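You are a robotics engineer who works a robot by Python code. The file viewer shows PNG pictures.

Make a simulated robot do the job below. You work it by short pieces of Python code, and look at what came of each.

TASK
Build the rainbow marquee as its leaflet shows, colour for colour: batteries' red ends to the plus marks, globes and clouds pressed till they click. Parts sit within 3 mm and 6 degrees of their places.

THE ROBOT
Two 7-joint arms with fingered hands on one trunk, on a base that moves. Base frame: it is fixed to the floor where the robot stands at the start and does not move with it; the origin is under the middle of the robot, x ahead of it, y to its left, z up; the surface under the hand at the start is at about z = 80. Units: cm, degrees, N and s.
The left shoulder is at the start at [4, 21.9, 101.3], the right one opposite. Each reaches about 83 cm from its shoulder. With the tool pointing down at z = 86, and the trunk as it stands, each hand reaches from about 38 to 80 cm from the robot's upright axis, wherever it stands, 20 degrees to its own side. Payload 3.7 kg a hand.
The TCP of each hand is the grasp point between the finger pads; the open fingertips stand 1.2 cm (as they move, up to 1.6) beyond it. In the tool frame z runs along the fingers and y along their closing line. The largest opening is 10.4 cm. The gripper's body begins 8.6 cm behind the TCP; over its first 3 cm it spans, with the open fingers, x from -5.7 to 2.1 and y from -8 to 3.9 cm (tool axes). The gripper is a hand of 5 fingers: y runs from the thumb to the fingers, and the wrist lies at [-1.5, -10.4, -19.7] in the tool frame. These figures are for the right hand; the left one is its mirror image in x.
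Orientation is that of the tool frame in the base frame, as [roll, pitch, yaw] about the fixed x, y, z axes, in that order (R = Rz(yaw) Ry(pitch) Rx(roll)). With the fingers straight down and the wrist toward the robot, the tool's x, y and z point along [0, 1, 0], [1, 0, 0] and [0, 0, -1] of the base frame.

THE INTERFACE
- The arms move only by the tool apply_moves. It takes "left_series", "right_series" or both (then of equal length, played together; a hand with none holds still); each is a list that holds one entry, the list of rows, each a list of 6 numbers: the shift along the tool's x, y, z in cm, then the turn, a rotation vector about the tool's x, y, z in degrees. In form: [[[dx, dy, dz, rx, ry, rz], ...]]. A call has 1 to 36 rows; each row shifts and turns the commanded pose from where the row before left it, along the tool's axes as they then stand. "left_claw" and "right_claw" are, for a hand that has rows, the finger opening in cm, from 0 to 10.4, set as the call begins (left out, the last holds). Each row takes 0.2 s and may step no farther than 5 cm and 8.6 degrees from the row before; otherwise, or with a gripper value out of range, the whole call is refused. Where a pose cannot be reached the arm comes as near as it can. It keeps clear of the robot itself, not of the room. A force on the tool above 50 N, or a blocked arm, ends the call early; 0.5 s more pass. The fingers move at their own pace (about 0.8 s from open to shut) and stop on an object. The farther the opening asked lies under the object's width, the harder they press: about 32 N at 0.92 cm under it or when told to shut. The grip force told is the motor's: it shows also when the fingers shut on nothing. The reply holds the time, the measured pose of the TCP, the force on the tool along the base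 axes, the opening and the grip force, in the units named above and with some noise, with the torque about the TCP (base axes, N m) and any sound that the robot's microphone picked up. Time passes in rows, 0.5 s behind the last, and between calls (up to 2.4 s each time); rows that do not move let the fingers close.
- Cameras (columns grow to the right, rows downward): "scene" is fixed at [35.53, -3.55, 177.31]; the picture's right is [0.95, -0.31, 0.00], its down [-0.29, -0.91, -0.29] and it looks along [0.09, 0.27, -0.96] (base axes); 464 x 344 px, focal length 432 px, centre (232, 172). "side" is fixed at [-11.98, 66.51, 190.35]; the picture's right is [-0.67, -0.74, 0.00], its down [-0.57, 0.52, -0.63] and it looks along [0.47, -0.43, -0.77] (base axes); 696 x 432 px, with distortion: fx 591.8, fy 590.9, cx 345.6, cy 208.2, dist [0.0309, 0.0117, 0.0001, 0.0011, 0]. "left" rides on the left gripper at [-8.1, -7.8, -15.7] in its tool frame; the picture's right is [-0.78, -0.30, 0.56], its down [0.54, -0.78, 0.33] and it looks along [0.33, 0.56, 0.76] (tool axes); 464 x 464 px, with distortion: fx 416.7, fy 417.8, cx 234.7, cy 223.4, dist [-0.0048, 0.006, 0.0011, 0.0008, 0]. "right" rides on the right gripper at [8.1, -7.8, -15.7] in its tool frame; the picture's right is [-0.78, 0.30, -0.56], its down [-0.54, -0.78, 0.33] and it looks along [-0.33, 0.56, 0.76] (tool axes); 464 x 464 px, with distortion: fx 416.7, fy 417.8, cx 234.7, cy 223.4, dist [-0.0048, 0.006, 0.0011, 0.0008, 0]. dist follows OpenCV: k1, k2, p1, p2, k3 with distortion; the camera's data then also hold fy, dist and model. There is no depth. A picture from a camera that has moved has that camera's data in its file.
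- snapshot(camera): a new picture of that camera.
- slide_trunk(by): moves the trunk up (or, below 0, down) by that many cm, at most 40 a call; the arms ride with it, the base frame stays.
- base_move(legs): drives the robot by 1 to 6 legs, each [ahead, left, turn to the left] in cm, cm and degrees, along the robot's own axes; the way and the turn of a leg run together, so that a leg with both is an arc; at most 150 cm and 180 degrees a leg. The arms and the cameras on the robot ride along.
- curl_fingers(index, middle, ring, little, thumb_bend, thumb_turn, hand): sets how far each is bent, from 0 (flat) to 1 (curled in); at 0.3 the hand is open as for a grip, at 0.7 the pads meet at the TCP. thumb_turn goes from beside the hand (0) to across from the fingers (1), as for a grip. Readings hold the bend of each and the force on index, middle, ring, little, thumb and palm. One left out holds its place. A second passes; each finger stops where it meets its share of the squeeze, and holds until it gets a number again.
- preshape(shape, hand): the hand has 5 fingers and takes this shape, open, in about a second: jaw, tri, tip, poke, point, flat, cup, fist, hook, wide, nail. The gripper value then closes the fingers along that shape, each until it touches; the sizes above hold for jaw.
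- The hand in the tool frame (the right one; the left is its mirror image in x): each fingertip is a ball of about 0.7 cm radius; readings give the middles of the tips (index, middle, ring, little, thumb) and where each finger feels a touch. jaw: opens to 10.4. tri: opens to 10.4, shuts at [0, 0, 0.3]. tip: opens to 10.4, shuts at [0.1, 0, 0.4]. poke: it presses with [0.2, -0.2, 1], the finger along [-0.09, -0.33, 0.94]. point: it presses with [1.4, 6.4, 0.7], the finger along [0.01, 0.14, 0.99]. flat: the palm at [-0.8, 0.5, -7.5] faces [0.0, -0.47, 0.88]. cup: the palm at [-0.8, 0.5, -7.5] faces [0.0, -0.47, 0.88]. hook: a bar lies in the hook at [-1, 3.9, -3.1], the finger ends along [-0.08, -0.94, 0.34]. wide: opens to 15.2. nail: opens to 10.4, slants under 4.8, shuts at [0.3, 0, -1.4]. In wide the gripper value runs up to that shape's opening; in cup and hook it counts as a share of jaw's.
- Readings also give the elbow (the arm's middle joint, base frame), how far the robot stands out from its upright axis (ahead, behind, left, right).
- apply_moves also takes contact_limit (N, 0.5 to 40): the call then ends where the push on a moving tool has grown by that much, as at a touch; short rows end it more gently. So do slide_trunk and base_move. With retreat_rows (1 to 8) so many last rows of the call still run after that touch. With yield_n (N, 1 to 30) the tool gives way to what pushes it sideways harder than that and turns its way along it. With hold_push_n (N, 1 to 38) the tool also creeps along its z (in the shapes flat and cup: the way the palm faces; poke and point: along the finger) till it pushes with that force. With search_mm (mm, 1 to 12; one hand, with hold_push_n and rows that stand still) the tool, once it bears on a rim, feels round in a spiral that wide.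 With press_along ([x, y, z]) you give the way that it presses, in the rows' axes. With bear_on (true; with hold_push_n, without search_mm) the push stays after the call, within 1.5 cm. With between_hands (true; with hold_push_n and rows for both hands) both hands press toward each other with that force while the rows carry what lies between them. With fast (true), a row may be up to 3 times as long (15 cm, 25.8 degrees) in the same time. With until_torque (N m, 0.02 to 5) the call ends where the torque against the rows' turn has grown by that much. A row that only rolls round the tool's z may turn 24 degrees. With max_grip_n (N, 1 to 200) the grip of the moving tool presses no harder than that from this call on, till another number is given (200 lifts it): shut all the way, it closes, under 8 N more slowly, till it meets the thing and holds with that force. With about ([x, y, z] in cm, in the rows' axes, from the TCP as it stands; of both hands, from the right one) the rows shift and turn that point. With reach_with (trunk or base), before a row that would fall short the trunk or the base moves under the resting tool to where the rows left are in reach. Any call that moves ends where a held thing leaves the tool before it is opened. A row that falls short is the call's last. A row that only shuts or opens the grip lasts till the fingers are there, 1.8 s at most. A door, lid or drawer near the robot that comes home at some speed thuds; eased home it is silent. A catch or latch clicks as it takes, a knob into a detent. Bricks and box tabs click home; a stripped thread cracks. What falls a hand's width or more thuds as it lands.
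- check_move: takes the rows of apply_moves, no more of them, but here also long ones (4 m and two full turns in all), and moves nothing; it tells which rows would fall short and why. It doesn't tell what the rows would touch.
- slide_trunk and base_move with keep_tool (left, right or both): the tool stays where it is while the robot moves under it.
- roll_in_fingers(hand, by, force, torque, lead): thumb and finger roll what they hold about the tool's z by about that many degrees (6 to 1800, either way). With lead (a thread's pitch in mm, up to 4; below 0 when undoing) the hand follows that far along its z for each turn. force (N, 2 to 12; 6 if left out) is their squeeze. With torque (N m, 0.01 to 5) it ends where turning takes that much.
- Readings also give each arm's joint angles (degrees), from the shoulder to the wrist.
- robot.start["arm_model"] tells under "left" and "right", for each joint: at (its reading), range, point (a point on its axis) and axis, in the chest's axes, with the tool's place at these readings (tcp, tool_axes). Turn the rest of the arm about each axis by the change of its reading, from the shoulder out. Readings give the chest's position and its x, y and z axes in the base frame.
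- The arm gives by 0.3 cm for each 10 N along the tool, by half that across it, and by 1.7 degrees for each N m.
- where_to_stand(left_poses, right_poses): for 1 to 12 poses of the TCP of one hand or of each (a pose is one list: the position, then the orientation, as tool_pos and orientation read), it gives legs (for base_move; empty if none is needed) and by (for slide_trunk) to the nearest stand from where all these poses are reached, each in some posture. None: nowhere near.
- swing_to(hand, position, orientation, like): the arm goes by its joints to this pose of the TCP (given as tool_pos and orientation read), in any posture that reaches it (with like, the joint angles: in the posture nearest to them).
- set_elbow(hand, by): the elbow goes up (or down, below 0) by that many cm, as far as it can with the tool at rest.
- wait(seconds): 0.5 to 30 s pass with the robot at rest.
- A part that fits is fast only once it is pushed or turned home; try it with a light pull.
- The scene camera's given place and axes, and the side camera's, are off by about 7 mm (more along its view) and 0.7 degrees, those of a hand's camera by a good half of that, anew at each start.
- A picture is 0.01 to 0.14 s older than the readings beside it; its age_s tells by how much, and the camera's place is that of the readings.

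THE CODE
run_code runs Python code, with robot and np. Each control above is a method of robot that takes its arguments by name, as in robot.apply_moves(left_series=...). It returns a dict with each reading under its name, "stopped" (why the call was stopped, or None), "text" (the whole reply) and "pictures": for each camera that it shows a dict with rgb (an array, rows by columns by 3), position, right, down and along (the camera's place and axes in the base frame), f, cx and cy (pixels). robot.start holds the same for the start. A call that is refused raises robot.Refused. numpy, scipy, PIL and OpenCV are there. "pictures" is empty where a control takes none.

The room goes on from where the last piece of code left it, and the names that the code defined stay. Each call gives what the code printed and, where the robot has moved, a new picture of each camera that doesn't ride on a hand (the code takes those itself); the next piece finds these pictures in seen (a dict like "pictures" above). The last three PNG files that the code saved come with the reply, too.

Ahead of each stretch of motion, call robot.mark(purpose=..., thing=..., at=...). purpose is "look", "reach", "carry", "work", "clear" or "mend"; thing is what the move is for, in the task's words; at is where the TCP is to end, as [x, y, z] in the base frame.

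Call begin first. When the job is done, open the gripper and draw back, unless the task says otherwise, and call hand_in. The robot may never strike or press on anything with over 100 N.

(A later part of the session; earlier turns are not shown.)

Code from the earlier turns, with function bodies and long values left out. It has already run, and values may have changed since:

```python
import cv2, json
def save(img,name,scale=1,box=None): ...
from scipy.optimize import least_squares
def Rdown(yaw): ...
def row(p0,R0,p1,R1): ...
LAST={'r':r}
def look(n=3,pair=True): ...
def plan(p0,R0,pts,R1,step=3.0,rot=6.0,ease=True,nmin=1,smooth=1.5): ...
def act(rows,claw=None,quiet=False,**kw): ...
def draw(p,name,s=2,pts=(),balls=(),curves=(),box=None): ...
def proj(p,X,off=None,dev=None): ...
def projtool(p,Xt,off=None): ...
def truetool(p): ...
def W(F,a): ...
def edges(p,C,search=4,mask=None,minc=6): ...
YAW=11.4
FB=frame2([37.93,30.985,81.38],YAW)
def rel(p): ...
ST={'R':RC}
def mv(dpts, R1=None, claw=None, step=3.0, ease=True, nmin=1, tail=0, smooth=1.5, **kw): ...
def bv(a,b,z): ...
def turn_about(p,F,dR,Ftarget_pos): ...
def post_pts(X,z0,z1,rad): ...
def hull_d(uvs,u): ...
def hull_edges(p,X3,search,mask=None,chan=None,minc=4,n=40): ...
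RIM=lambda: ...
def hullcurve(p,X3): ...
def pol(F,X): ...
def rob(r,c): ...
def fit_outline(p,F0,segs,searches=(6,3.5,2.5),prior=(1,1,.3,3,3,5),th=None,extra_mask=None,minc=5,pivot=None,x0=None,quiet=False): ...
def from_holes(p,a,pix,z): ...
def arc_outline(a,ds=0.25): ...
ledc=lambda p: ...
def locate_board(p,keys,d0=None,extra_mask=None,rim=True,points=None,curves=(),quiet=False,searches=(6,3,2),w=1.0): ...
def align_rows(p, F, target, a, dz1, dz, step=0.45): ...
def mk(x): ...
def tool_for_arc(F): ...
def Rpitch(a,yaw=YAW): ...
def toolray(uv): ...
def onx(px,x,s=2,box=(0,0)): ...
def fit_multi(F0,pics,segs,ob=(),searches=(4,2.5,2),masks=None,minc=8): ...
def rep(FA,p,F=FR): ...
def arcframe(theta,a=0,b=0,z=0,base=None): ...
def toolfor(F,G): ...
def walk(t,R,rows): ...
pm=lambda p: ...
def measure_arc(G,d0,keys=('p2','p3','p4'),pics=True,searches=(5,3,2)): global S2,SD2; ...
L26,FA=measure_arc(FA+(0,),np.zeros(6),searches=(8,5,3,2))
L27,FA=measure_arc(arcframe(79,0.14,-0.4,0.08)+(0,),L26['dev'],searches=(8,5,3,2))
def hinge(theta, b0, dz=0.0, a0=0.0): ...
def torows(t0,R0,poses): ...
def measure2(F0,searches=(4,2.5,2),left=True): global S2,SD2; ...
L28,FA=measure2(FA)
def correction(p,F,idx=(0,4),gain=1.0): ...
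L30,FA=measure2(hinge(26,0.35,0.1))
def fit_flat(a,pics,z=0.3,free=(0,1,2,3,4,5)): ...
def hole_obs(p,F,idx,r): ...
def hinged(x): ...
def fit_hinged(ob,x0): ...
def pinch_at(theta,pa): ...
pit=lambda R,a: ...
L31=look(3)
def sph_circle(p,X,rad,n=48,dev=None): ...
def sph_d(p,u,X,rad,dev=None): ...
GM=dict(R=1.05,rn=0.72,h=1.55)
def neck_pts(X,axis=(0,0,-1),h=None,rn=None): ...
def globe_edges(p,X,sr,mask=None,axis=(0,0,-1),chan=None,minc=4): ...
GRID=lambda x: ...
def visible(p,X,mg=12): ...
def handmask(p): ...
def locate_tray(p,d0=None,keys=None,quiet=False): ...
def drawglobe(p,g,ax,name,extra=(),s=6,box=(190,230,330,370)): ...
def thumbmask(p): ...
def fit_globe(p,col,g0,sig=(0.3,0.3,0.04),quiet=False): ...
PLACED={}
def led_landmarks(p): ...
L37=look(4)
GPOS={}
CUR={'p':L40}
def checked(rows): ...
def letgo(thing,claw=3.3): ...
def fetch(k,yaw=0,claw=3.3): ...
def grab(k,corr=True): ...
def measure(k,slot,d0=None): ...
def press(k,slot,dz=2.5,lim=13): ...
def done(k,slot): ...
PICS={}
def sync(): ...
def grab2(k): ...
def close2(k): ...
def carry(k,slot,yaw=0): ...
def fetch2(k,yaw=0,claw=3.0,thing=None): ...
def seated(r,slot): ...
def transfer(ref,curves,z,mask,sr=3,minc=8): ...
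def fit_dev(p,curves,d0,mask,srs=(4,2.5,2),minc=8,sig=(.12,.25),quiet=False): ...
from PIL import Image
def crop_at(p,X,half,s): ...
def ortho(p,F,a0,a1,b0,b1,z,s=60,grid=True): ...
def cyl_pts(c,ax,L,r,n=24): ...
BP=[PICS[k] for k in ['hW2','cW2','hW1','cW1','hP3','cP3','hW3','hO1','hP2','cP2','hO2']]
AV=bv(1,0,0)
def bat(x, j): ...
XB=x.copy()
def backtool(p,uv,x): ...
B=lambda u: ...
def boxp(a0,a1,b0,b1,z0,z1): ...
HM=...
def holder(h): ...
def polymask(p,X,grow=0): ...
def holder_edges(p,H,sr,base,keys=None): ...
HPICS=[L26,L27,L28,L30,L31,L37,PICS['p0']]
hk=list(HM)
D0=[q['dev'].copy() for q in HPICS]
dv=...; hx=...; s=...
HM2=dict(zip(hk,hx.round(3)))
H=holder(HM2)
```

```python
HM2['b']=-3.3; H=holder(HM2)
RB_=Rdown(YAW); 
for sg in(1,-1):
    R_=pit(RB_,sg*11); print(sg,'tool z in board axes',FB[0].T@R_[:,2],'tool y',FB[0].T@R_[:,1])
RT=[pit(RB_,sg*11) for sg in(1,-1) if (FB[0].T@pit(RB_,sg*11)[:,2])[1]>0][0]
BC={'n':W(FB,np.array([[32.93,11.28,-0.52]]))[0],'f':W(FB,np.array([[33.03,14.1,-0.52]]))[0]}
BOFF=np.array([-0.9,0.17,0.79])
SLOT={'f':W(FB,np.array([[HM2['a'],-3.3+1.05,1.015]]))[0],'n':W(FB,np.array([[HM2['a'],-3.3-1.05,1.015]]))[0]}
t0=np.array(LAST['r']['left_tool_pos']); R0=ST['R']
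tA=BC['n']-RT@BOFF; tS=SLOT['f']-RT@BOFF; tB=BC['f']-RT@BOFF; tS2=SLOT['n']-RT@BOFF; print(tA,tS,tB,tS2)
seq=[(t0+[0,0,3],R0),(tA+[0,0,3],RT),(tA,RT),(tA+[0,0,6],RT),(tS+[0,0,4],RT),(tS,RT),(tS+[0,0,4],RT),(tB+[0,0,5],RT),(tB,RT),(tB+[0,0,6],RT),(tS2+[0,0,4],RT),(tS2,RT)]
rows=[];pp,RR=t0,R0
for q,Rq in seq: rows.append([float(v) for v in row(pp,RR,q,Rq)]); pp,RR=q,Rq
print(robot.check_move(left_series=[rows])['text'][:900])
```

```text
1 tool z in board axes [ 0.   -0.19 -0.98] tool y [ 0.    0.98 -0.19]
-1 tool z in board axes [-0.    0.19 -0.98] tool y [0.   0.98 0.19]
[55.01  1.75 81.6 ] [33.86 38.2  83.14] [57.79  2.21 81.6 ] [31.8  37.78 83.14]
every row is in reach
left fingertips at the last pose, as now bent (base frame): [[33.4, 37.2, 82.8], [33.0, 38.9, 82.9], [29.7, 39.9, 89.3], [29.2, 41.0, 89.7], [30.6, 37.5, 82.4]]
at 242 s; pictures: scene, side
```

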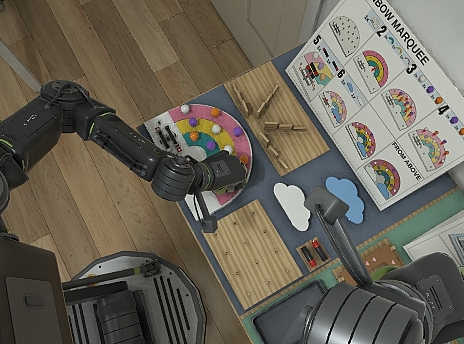

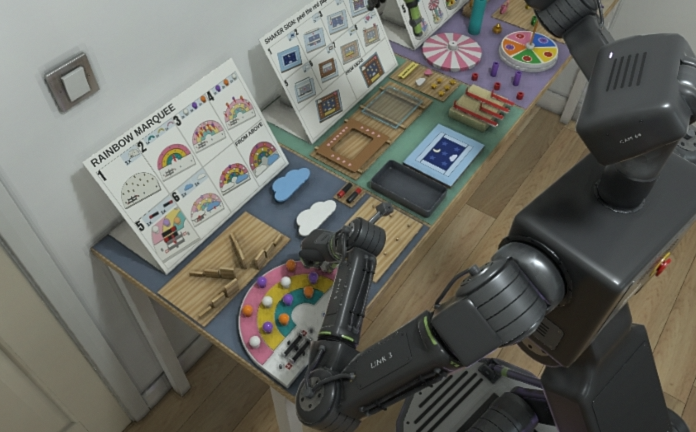

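```python
def bat_pts(c,ax,L=4.76,r=0.7): return cyl_pts(np.array(c,float),ax,L,r,32)
def fingermask(p,grow=3):
    # hand's silhouette, close-fitting
    m=np.zeros((464,464),np.uint8); tp=p['tips']; cam=np.array([-8.1,-7.8,-15.7])
    def cap(A,B,r):
        for t in np.linspace(0,1,10):
            X=np.array(A)*(1-t)+np.array(B)*t; u=projtool(p,X[None])[0]; cv2.circle(m,(int(round(u[0])),int(round(u[1]))),int(417*r/np.linalg.norm(X-cam)+grow),1,-1)
    return m,cap
def locate_bats(p,keys,d0=None,quiet=False):
    d0=np.array([-0.08,0.05,-0.03,0,0,0.1]) if d0 is None else d0.copy(); p['dev']=d0.copy(); m=handmask(p)
    for sr in(7,3,2):
        E=[(k,hull_edges(p,bat_pts(BC[k],AV),sr,m,None,minc=5,n=70)) for k in keys]; E=[e for e in E if len(e[1])>6]
        s=least_squares(lambda d:np.r_[rob(np.concatenate([hull_d(proj(p,bat_pts(BC[k],AV),dev=d),e) for k,e in E]),0.5 if sr<5 else 2),1.5*(d-d0)/np.array([.12]*3+[.25]*3)],p['dev']); p['dev']=s.x
    if not quiet: print('battery fit',[(k,len(e)) for k,e in E],np.median(np.abs(s.fun[:-6])).round(2),s.x)
    return E
t0=np.array(LAST['r']['left_tool_pos']); sync()
rows=plan(t0,ST['R'],[np.r_[t0[:2],87.0],np.r_[tA[:2],85.6],tA+[0,0,1.8]],RT,step=3.2,smooth=2.0); checked(rows)
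letgo('white globe',2.5)
robot.mark(purpose='reach',thing='battery',at=list(tA))
r=act(rows,claw=2.5); ST['R']=RT
p=look(4); E=locate_bats(p,'nf'); CUR['p']=p; PICS['hA']=p; t,R=rel(p); print('battery in tool',R.T@(BC['n']-t),R.T@AV,p['tips'].round(2).tolist())
draw(p,'a.png',4,box=(170,170,420,400),curves=[hullcurve(p,bat_pts(BC[k],AV)) for k in 'nf']); save(p['rgb'],'b.png',2)
```

```text
t 246.5 stop None pos [55.06, 1.74, 83.35] [169.1, 0.1, 101.5] F [-0.2, 0.6, 0.8] T [0.0, 0.01, 0.0] w 2.4 g 0.0 [0.0, 0.1, 0.1, 0.0, 0.1, 0.0] {"left joints allow a turn about the tool's z of": [160.0, -60.0]}
battery fit [('n', 55), ('f', 35)] 0.37 [-0.26  0.08 -0.14 -0.   -0.01  0.13]
battery in tool [-0.97 -0.02  2.38] [-1.   -0.01  0.  ] [[-0.84, 1.88, 0.38], [0.91, 1.9, 0.42], [2.48, -0.67, -5.51], [3.7, -0.8, -6.27], [0.02, -1.98, 0.3]]
at 246 s; pictures: scene, side, a.png, b.png
```

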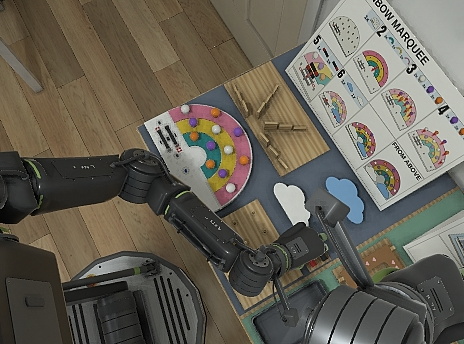

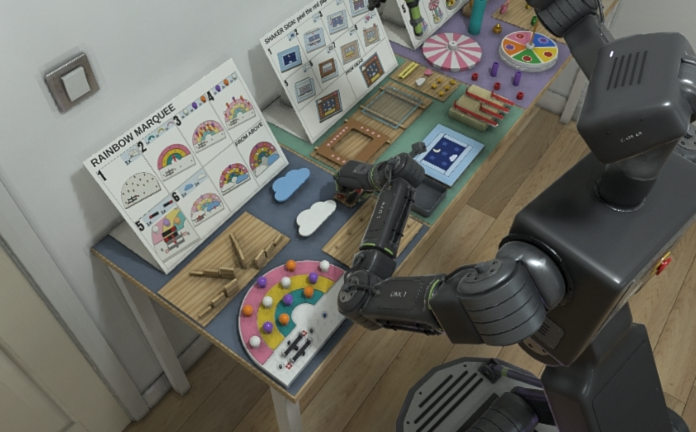

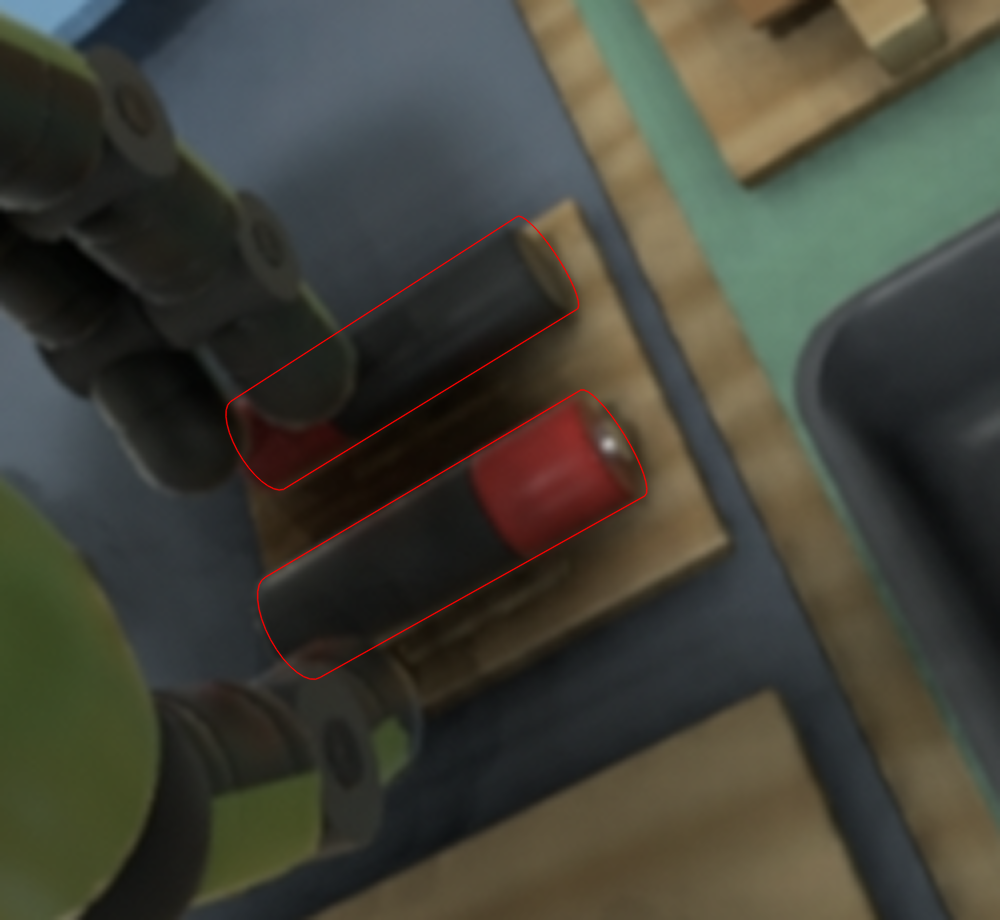

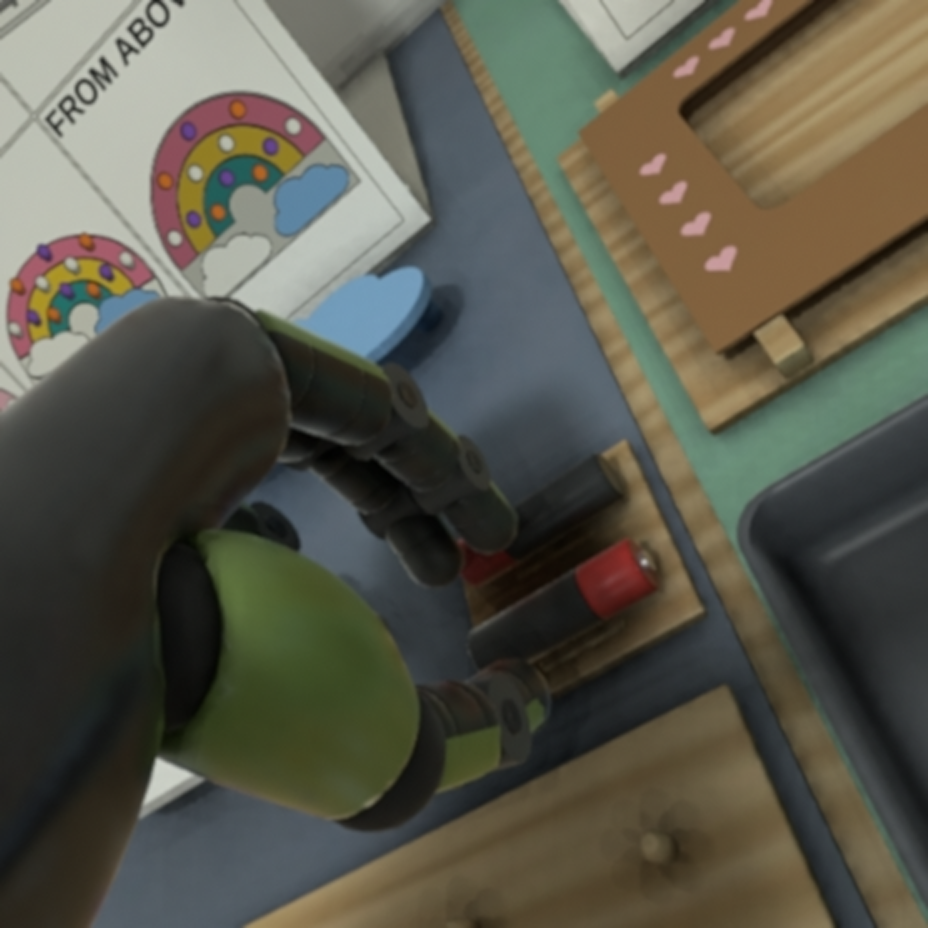

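```python
p=CUR['p']; BP2=BP+[p]; p['dev']=np.array([-0.1,0.05,-0.03,0,0,0.1])
for zfix in(None,-0.51):
    x=XB.copy(); off=np.zeros(2*len(BP2))
    for sr in(5,3,2):
        E=[]
        for ip,q in enumerate(BP2):
            m=handmask(q)
            for j in(0,1):
                e=hull_edges(q,bat(x,j),sr+(2 if q is p else 0),m,None,minc=6,n=60)
                if len(e)>15: E.append((ip,j,e))
        def f(y):
            r=[hull_d(proj(BP2[ip],bat(y[:8],j))+y[8+2*ip:10+2*ip],e) for ip,j,e in E]
            return np.r_[rob(np.concatenate(r),0.5 if sr<5 else 2),y[8:]/1.0*2,0 if zfix is None else (y[3]-zfix)*1000]
        s=least_squares(f,np.r_[x,off]); x=s.x[:8]; off=s.x[8:]
    print(x,off.reshape(-1,2).round(1).tolist())
    c=W(FB,np.array([[x[0]-x[7],x[1],x[3]]]))[0]
    BC={'n':c,'f':W(FB,np.array([[x[0]+x[7],x[2],x[3]]]))[0]}
    locate_bats(p,'nf'); t,R=rel(p); print('in tool',R.T@(BC['n']-t),'rel in board axes',FB[0].T@(BC['n']-t)); p['dev']=np.array([-0.1,0.05,-0.03,0,0,0.1])
locate_bats(p,'nf')
```

```text
[32.98 11.29 14.11 -0.61  4.74  0.7  -0.14  0.05] [[0.6, 1.1], [0.6, 1.2], [0.5, 0.1], [0.5, 0.7], [-0.9, -0.1], [-1.1, -1.2], [0.4, 0.1], [-0.2, -1.0], [0.1, -0.8], [-0.4, -0.2], [0.0, 0.1], [0.1, -0.1]]
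battery fit [('n', 55), ('f', 37)] 0.54 [-0.29  0.07 -0.16 -0.01  0.    0.12]
in tool [-0.97  0.02  2.46] rel in board axes [ 0.97  0.49 -2.41]
[32.99 11.21 14.02 -0.51  4.71  0.7  -0.19  0.05] [[0.6, 0.9], [0.9, 1.3], [0.7, 0.2], [0.7, 0.8], [-1.1, -0.2], [-1.2, -1.0], [0.5, 0.2], [0.0, -0.8], [0.1, -0.6], [-0.3, 0.2], [0.3, 0.3], [-0.3, -0.8]]
battery fit [('n', 55), ('f', 36)] 0.41 [-0.31  0.08 -0.16  0.    0.01  0.12]
in tool [-0.99 -0.04  2.34] rel in board axes [ 0.99  0.41 -2.31]
battery fit [('n', 55), ('f', 36)] 0.41 [-0.31  0.08 -0.16  0.    0.01  0.12]
at 246 s; pictures: none, as the robot has not moved
```

```python
BC={'n':W(FB,np.array([[32.94,11.25,-0.55]]))[0],'f':W(FB,np.array([[33.04,14.06,-0.55]]))[0]}
r=mv(bv(0.06,0.13,-1.62),claw=1.9,step=0.5,tail=1,contact_limit=3)
p=look(4); E=locate_bats(p,'nf',CUR['p']['dev']); CUR['p']=p; PICS['lA']=p; t,R=rel(p); print('battery in tool',R.T@(BC['n']-t),p['tips'].round(2).tolist())
print('tips rel. to the axis',[np.round(FB[0].T@(t+R@q-BC['n']),2).tolist() for q in p['tips'][[0,1,4]]])
def bright(p,g=0.65):
    q=dict(p); q['rgbf']=np.clip(p['rgbf']/255,0,1)**g*255; q['rgb']=q['rgbf'].astype(np.uint8); return q
draw(bright(p),'a.png',5,box=(170,200,370,390),curves=[hullcurve(p,bat_pts(BC[k],AV)) for k in 'nf'])
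```

```text
t 248.0 stop None pos [55.18, 1.72, 81.73] [169.1, 0.1, 101.5] F [-0.3, -0.4, 0.9] T [0.01, 0.0, -0.04] w 1.86 g 0.1 [0.1, 0.7, 0.0, 0.0, 0.0, 0.0] {'left_touch': [None, [0.81, 2.48, 0.62], None, None, None], "left joints allow a turn about the tool's z of": [150.0, -60.0]}
battery fit [('n', 45), ('f', 25)] 0.56 [-0.22  0.02 -0.13 -0.03 -0.05  0.16]
battery in tool [-0.92  0.17  0.88] [[-0.75, 1.64, 0.33], [0.86, 1.57, 0.41], [2.48, -0.67, -5.51], [3.7, -0.8, -6.27], [-0.04, -1.81, 0.31]]
tips rel. to the axis [[-0.18, 1.34, 0.82], [-1.79, 1.28, 0.72], [-0.87, -2.05, 0.19]]
at 248 s; pictures: scene, side, a.png
```

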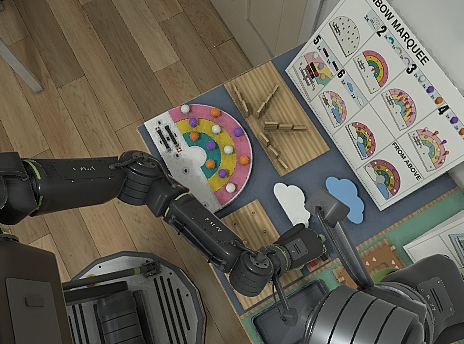

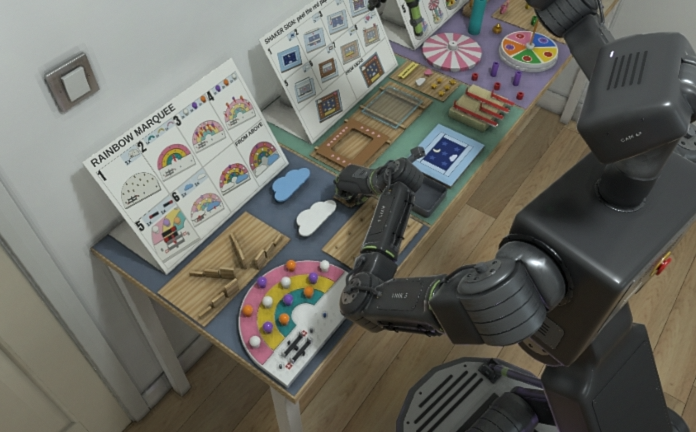

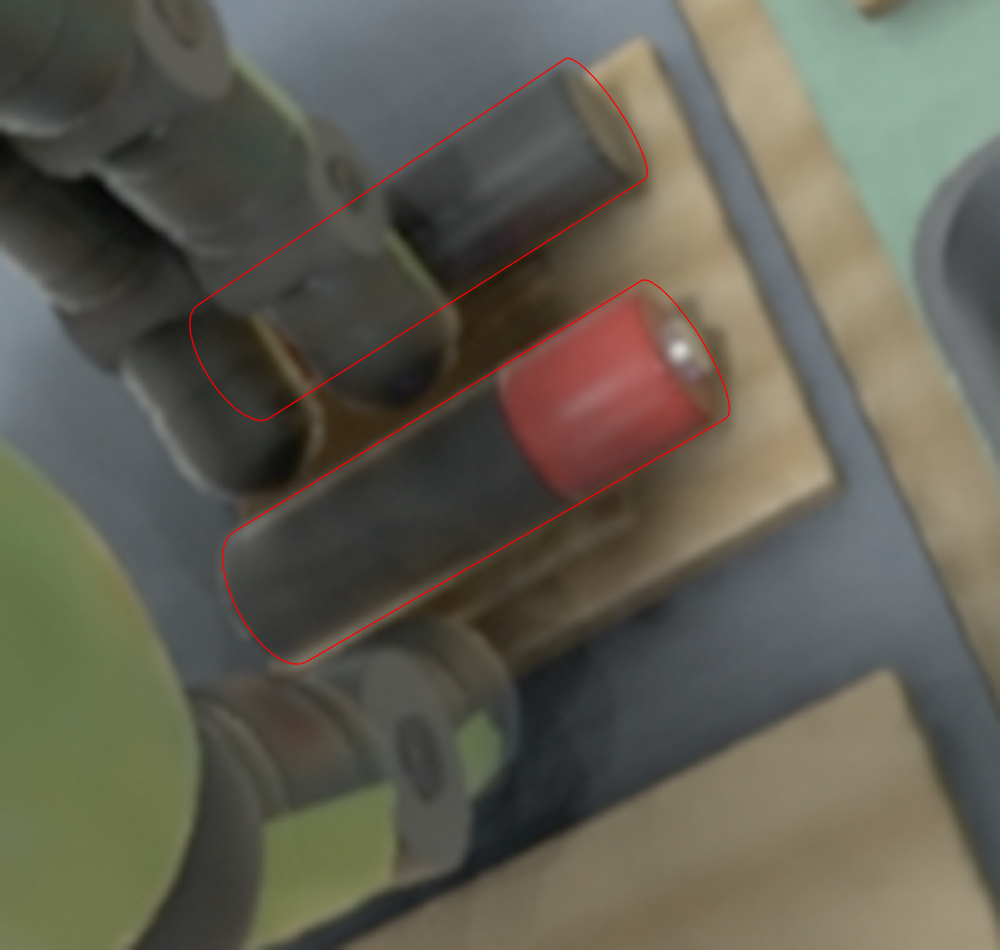

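```python
r=act([[0.]*6]*4,claw=0,max_grip_n=9)
p=look(4); E=locate_bats(p,'f',CUR['p']['dev']); CUR['p']=p; PICS['cA']=p; t,R=rel(p); print('battery in tool',R.T@(BC['n']-t),p['tips'].round(2).tolist())
draw(bright(p),'a.png',5,box=(170,200,370,390),curves=[hullcurve(p,bat_pts(BC[k],AV)) for k in 'nf'])
```

```text
t 249.9 stop None pos [55.2, 1.73, 81.74] [169.1, 0.1, 101.6] F [-0.6, -0.7, 2.2] T [-0.01, 0.01, 0.04] w 0.82 g 9.0 [5.1, 4.0, 0.1, 0.0, 8.1, 0.0] {'left_mean force': [0.24, -0.3, 1.14], 'left_touch': [[-0.86, 0.54, 0.55], [0.98, 0.65, 0.44], None, None, [0.29, -1.04, 0.65]], "left joints allow a turn about the tool's z of": [150.0, -60.0]}
battery fit [('f', 26)] 0.29 [-0.18  0.06 -0.08 -0.03 -0.07  0.18]
battery in tool [-0.95  0.09  0.93] [[-0.8, 1.04, 0.4], [0.94, 1.1, 0.44], [2.52, -0.54, -6.5], [3.71, -0.6, -6.97], [0.01, -1.36, 0.3]]
at 250 s; pictures: scene, side, a.png
```

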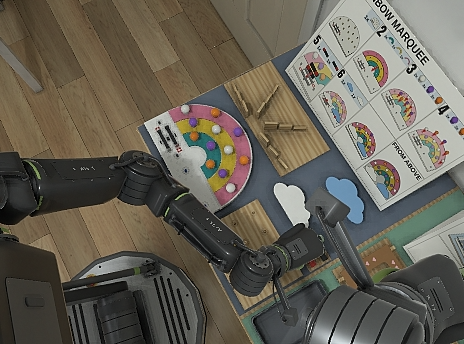

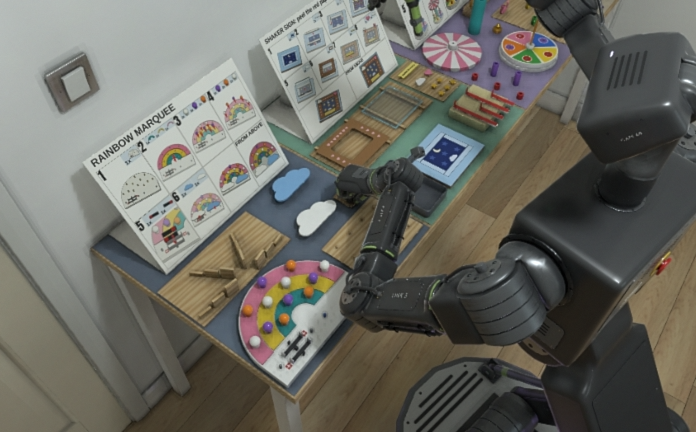

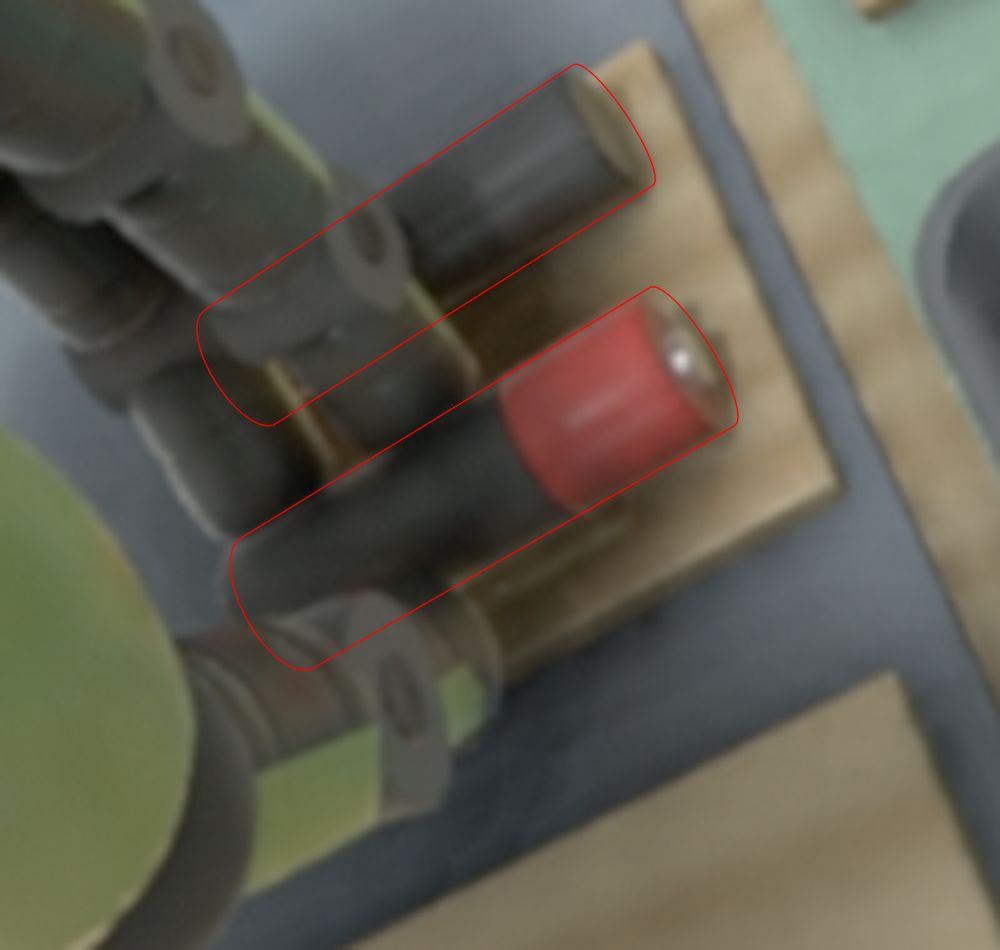

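```python
def occl(p):
    m,cap=fingermask(p,2); tp=p['tips']
    for t in tp[:2]:
        cap(t+[0,0.9,-1.2],t+[0,1.8,-3.4],0.85); cap(t+[0,0.45,-0.6],t+[0,0.9,-1.2],0.8); 
    cap(tp[4],tp[4]+[0,-1.1,-2.0],0.8); cap(tp[4]+[0,-1.1,-2.0],tp[4]+[0.5,-1.8,-5],0.9)
    cv2.fillPoly(m,[np.array([[0,190],[75,140],[125,143],[150,230],[150,285],[205,330],[214,370],[200,410],[175,440],[0,464]])],1)
    return m,cap
def batgeo(x,side):
    # x: centre (tool), two small angles; side: +1 red end right (tool -x)
    ax=np.array([-1,x[3],x[4]]); ax/=np.linalg.norm(ax); c=x[:3]
    u=np.cross(ax,[0,0,1.]); u/=np.linalg.norm(u); v=np.cross(ax,u); a=np.linspace(0,2*np.pi,48,endpoint=False); ring=np.outer(np.cos(a),u)+np.outer(np.sin(a),v)
    return c,ax,ring
def fit_bat(p,x0,side,sig=(.3,.1,.1,.06,.05),quiet=False,L=4.74,r=0.7,band=1.45):
    t,R=truetool(p); x=np.array(x0,float); m,cap=occl(p); cam=np.array([-8.1,-7.8,-15.7])
    m2=m.copy()
    for q in p['tips'][:2]:
        u=projtool(p,q[None])[0]; cv2.circle(m2,(int(u[0]),int(u[1])),16,1,-1)
    Wt=lambda X:t+X@R.T
    def parts(x):
        c,ax,ring=batgeo(x,side); return np.vstack([c+ax*L/2+r*ring,c-ax*L/2+r*ring]),c+side*ax*(L/2-band)+r*ring,c+ax*L/2+r*ring,ring
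    for sr in(6,3,2):
        body,bd,end,ring=parts(x); vis=np.where((ring*(cam-end)).sum(1)/np.linalg.norm(cam-end,axis=1)>0.35)[0]
        e=hull_edges(p,Wt(body),sr,m2,None,minc=4,n=90); ex=[]
        for C,j in((bd,1),(end,2)):
            i,u,n=edges(p,Wt(C),sr,m,4); k=np.isin(i,vis); ex.append((j,i[k],u[k],n[k]))
        def f(y):
            P_=parts(y); rr=[hull_d(proj(p,Wt(P_[0])),e)]+[((proj(p,Wt(P_[j][i]))-u)*n).sum(1) for j,i,u,n in ex if len(i)]
            return np.r_[rob(np.concatenate(rr),0.5 if sr<5 else 1.5),(y-x0)/np.array(sig)]
        s=least_squares(f,x); x=s.x
    if not quiet: print('battery in tool',x[:3],'angles',np.degrees(x[3:]).round(1),'n',len(e),[len(z[1]) for z in ex],'med',np.median(np.abs(s.fun[:-5])).round(2))
    P_=parts(x); p['batcurves']=[hullcurve(p,Wt(P_[0])),Wt(P_[1]),Wt(P_[2])]
    return x
xa=fit_bat(CUR['p'],np.array([-0.95,-0.1,0.72,0,0]),1)
draw(bright(CUR['p']),'a.png',5,box=(170,200,370,390),curves=CUR['p']['batcurves'])
robot.mark(purpose='carry',thing='battery',at=list(tS))
r=mv([0,0,2.4],step=0.9)
p=look(4); p['dev']=CUR['p']['dev'].copy(); CUR['p']=p; PICS['uA']=p; print(p['tips'].round(2).tolist())
xa=fit_bat(p,np.r_[xa[:3],0,0],1)
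draw(bright(p),'b.png',5,box=(170,200,370,390),curves=p['batcurves'])
```

```text
battery in tool [-0.93 -0.06  0.72] angles [ 1.2 -1. ] n 46 [18, 14] med 0.26
t 251.1 stop None pos [55.08, 1.81, 84.17] [169.1, 0.1, 101.5] F [0.1, -0.1, 0.0] T [0.04, -0.03, -0.01] w 0.78 g 8.8 [4.2, 3.7, 0.0, 0.1, 8.1, 0.0] {'left_touch': [[-0.79, 0.63, 0.51], [0.94, 0.61, 0.47], None, None, [0.04, -0.76, 0.37]], "left joints allow a turn about the tool's z of": [160.0, -70.0]}
[[-0.8, 1.04, 0.4], [0.94, 1.1, 0.44], [2.45, -0.52, -6.46], [3.72, -0.59, -7.15], [0.01, -1.36, 0.3]]
battery in tool [-0.92 -0.04  0.77] angles [0.1 0.4] n 51 [18, 15] med 0.34
at 251 s; pictures: scene, side, a.png, b.png
```

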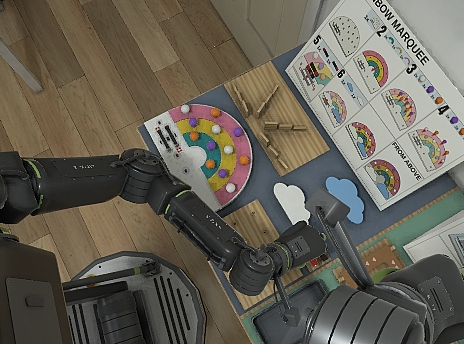

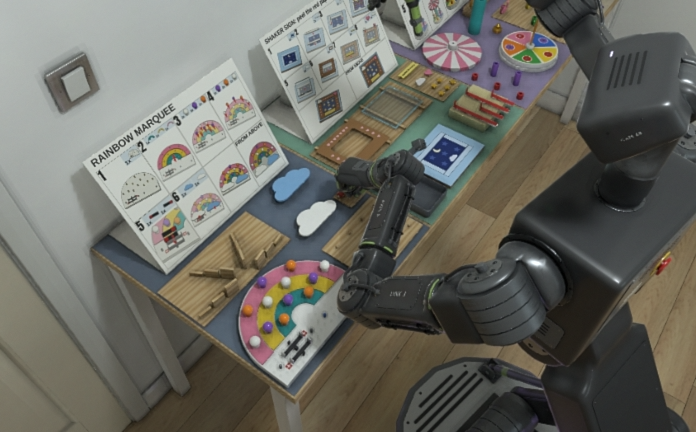

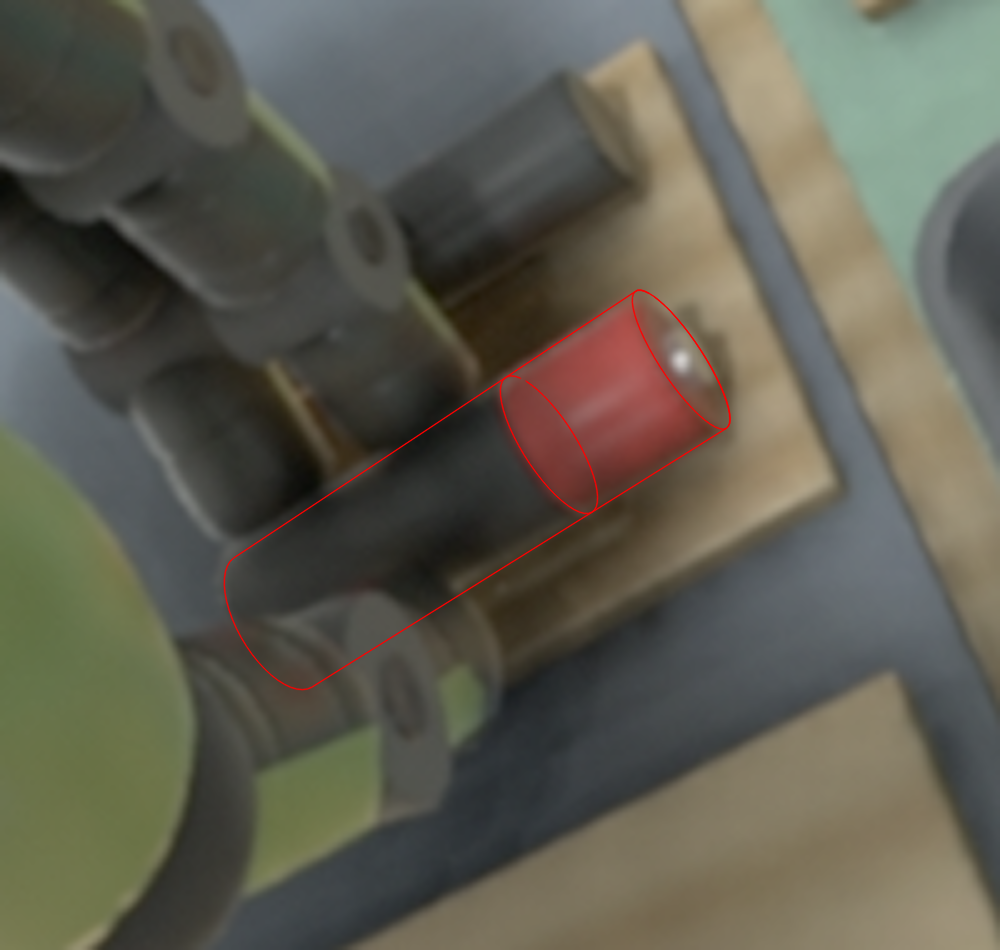

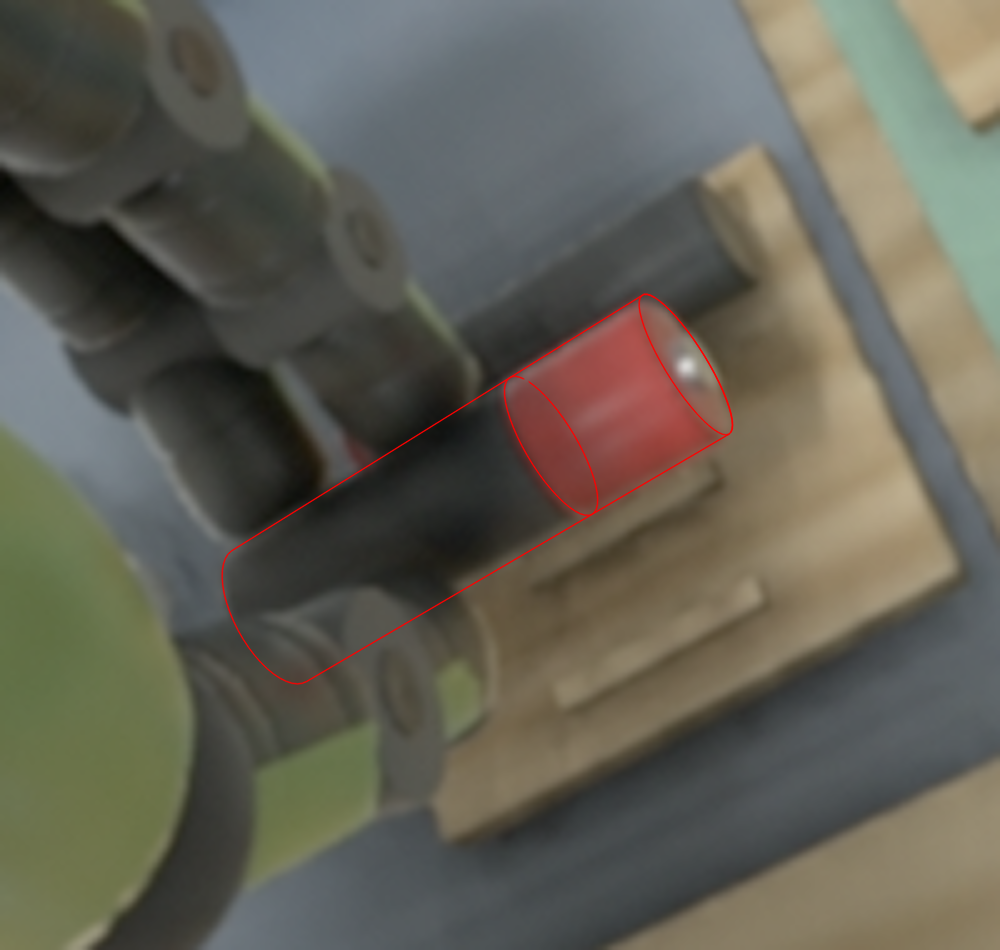

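```python
def locate_holder(p,d0=None,extra=None,skip=(),quiet=False):
    d0=np.array([-0.04,0.05,-0.02,-0.1,-0.05,0.2]) if d0 is None else d0.copy(); p['dev']=d0.copy(); m=handmask(p)
    if extra is not None: m=m|extra
    Hh={k:v for k,v in H.items()}; gk=[k for k in PLACED if visible(p,GPOS[k],20)]
    for sr in(6,3,2):
        E=[e for e in holder_edges(p,Hh,sr,m) if e[0] not in skip and not e[0].startswith('plate')]
        EG=[(k,globe_edges(p,GPOS[k],sr,m)[0]) for k in gk]; EG=[e for e in EG if len(e[1])>12]
        def f(x):
            r=[hull_d(proj(p,Hh[k],dev=x),e) for k,e in E]+[0.5*sph_d(p,e,GPOS[k],GM['R'],x) for k,e in EG]
            return np.r_[rob(np.concatenate(r),0.5 if sr<5 else 2),1.2*(x-d0)/np.array([.12]*3+[.25]*3)]
        s=least_squares(f,p['dev']); p['dev']=s.x
    if not quiet: print('holder fit',[(k,len(e)) for k,e in E],[k for k,e in EG],'med',np.median(np.abs(s.fun[:-6])).round(2),'dev',s.x)
def batmask(p,x):
    t,R=truetool(p); return polymask(p,bat_pts(t+R@x[:3],R@np.array([-1,x[3],x[4]]),5.1),3)
def report(p,x,slot,side):
    t,R=truetool(p); c=t+R@x[:3]; ax=FB[0].T@R@np.array([-1,x[3],x[4]]); e=FB[0].T@(c-SLOT[slot])+[0.06*side,0,0]
    print('body centre off its seat (a,b,z)',e,'yaw, pitch',np.degrees(ax[1:]/ax[0]).round(1)); return e
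t,R=rel(CUR['p']); hov=SLOT['f']+bv(-0.06,0,1.7)-RT@xa[:3]; t=np.array(LAST['r']['left_tool_pos'])
rows=plan(t,ST['R'],[np.r_[t[:2]+0.12*(hov-t)[:2],87.3],np.r_[hov[:2],87.6],hov],RT,step=2.8,smooth=2.0)
r=act(checked(rows))
p=look(5); CUR['p']=p; PICS['sA']=p; p['dev']=np.zeros(6)
xa=fit_bat(p,np.r_[xa[:3],0,0],1); locate_holder(p,extra=batmask(p,xa)); xa=fit_bat(p,np.r_[xa[:3],0,0],1); e=report(p,xa,'f',1)
draw(bright(p),'a.png',4,box=(170,200,420,450),curves=p['batcurves']+[hullcurve(p,v) for v in H.values()]); save(p['rgb'],'b.png',2)
```

```text
t 256.5 stop None pos [34.24, 38.16, 84.76] [169.1, -0.1, 101.5] F [-0.4, 1.0, 0.3] T [0.01, -0.02, 0.04] w 0.78 g 8.8 [4.1, 3.6, 0.1, 0.1, 7.7, 0.0] {'left_touch': [[-0.8, 0.58, 0.51], [0.96, 0.63, 0.54], None, None, [-0.03, -0.71, 0.44]], "left joints allow a turn about the tool's z of": [310.0, -100.0]}
battery in tool [-0.85 -0.06  0.8 ] angles [0.6 3.4] n 50 [18, 16] med 0.23
holder fit [('stripf', 27), ('postfN', 4), ('plusf', 36), ('stripn', 44), ('postnF', 18), ('postnN', 20), ('plusn', 17), ('pegR', 36)] ['t0', 't1', 'y0', 'y1', 'y2', 'p1', 'p2'] med 0.14 dev [-0.17 -0.06 -0.03 -0.1   0.01  0.34]
battery in tool [-0.87 -0.05  0.82] angles [-0.1  1.8] n 51 [18, 17] med 0.32
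body centre off its seat (a,b,z) [0.07 0.09 1.6 ] yaw, pitch [ 0.8 -1.7]
at 257 s; pictures: scene, side, a.png, b.png
```

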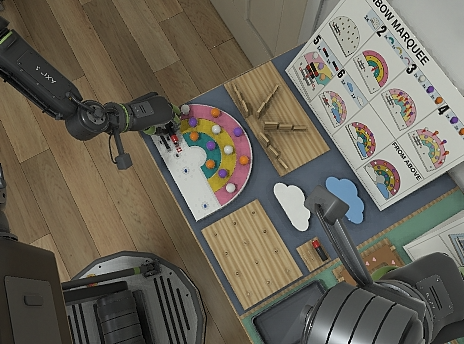

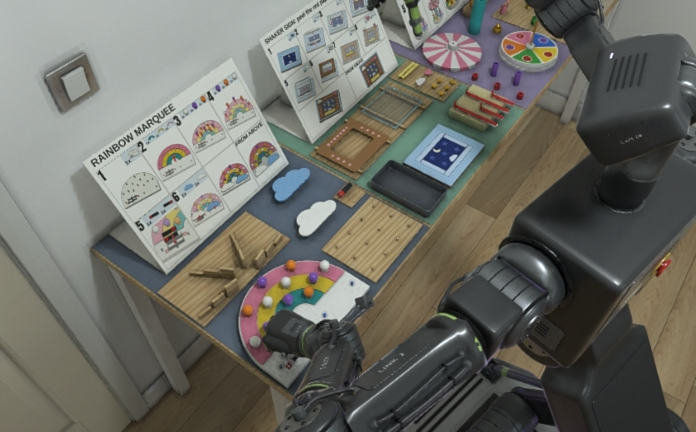

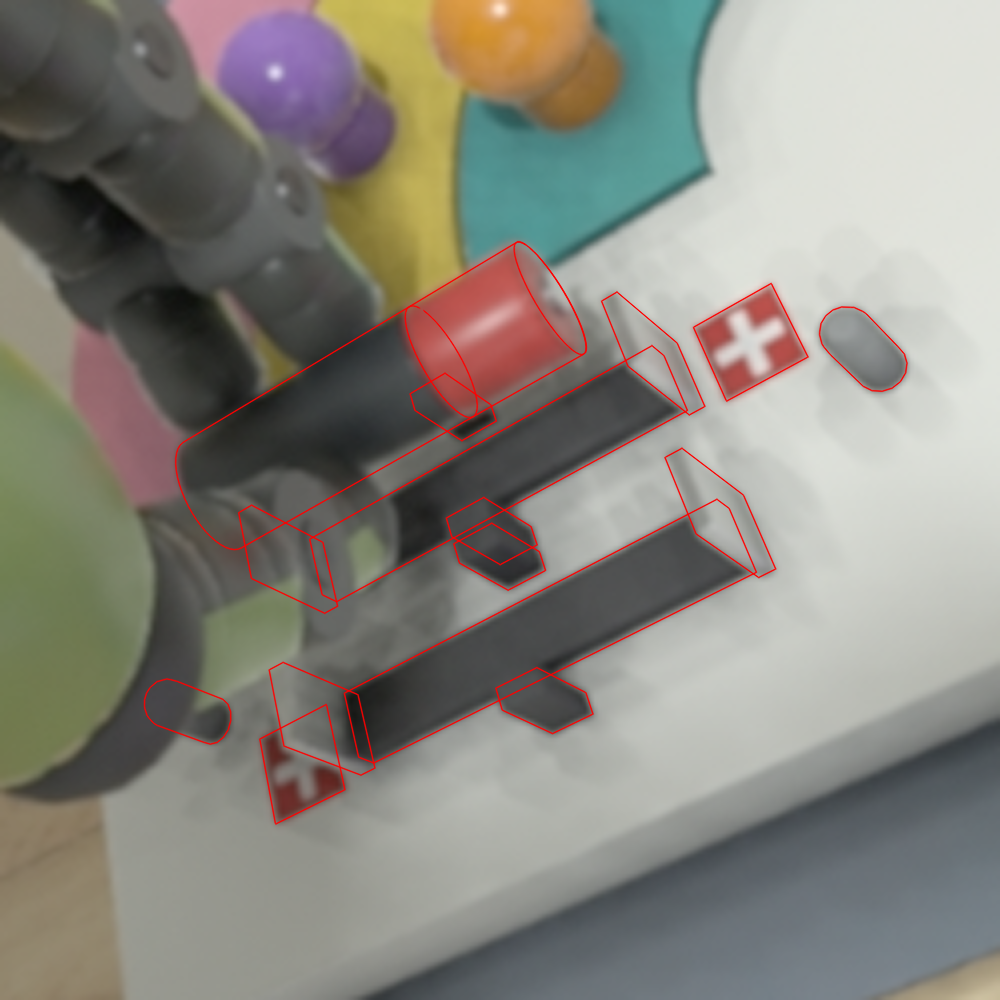

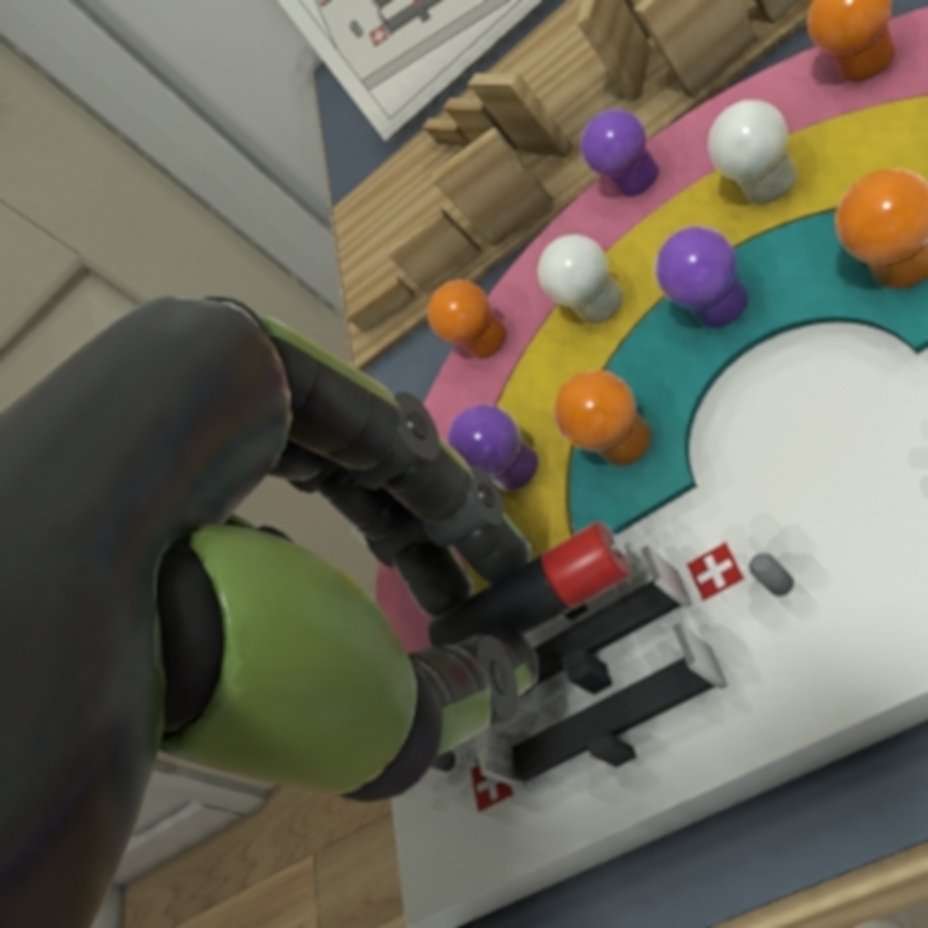

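```python
rows=plan(np.zeros(3),RT,[bv(-0.11,-0.09,-0.2)],RT,step=0.3,ease=False)+plan(np.zeros(3),RT,[bv(0,0,-1.5)],RT,step=0.3,ease=False)+[[0.]*6]
r=act(rows,contact_limit=3)
d0=CUR['p']['dev']; p=look(5); CUR['p']=p; PICS['dA']=p; p['dev']=d0.copy()
x1=fit_bat(p,np.r_[xa[:3],0,0],1); locate_holder(p,d0,extra=batmask(p,x1)); x1=fit_bat(p,np.r_[x1[:3],0,0],1); e=report(p,x1,'f',1)
draw(bright(p),'a.png',5,box=(190,220,390,420),curves=p['batcurves']+[hullcurve(p,v) for v in H.values()]); save(bright(p)['rgb'],'b.png',5,(190,220,390,420))
```

```text
t 258.3 stop stopped in row 6 (left hand): the force on the tool changed by as much as was asked; the commanded pose now lies on the row's line, as far along as the tool got pos [34.11, 38.13, 83.76] [169.1, 0.0, 101.5] F [1.6, 0.1, -0.2] T [0.02, 0.0, 0.02] w 0.78 g 9.3 [5.3, 3.5, 0.0, 0.0, 7.7, 0.1] {'left_touch': [[-0.91, 0.65, 0.51], [0.88, 0.62, 0.54], None, None, [-0.06, -0.66, 0.35]], "left joints allow a turn about the tool's z of": [310.0, -100.0], 'stopped in row 6 (left hand)': "the force on the tool changed by as much as was asked; the commanded pose now lies on the row's line, as far along as the tool got"}
battery in tool [-0.89 -0.02  0.88] angles [-1.7 -2.6] n 55 [18, 16] med 0.16
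holder fit [('stripf', 13), ('postfN', 4), ('plusf', 36), ('stripn', 37), ('postnF', 14), ('postnN', 19), ('plusn', 9), ('pegR', 36)] ['t0', 't1', 't2', 'y0', 'y1', 'y2', 'p1', 'p2'] med 0.14 dev [ 0.06  0.05  0.01 -0.14  0.1   0.47]
battery in tool [-0.87 -0.01  0.91] angles [-1.6 -2.5] n 54 [18, 16] med 0.17
body centre off its seat (a,b,z) [-0.01 -0.01  0.44] yaw, pitch [-1.4  2.2]
at 258 s; pictures: scene, side, a.png, b.png
```

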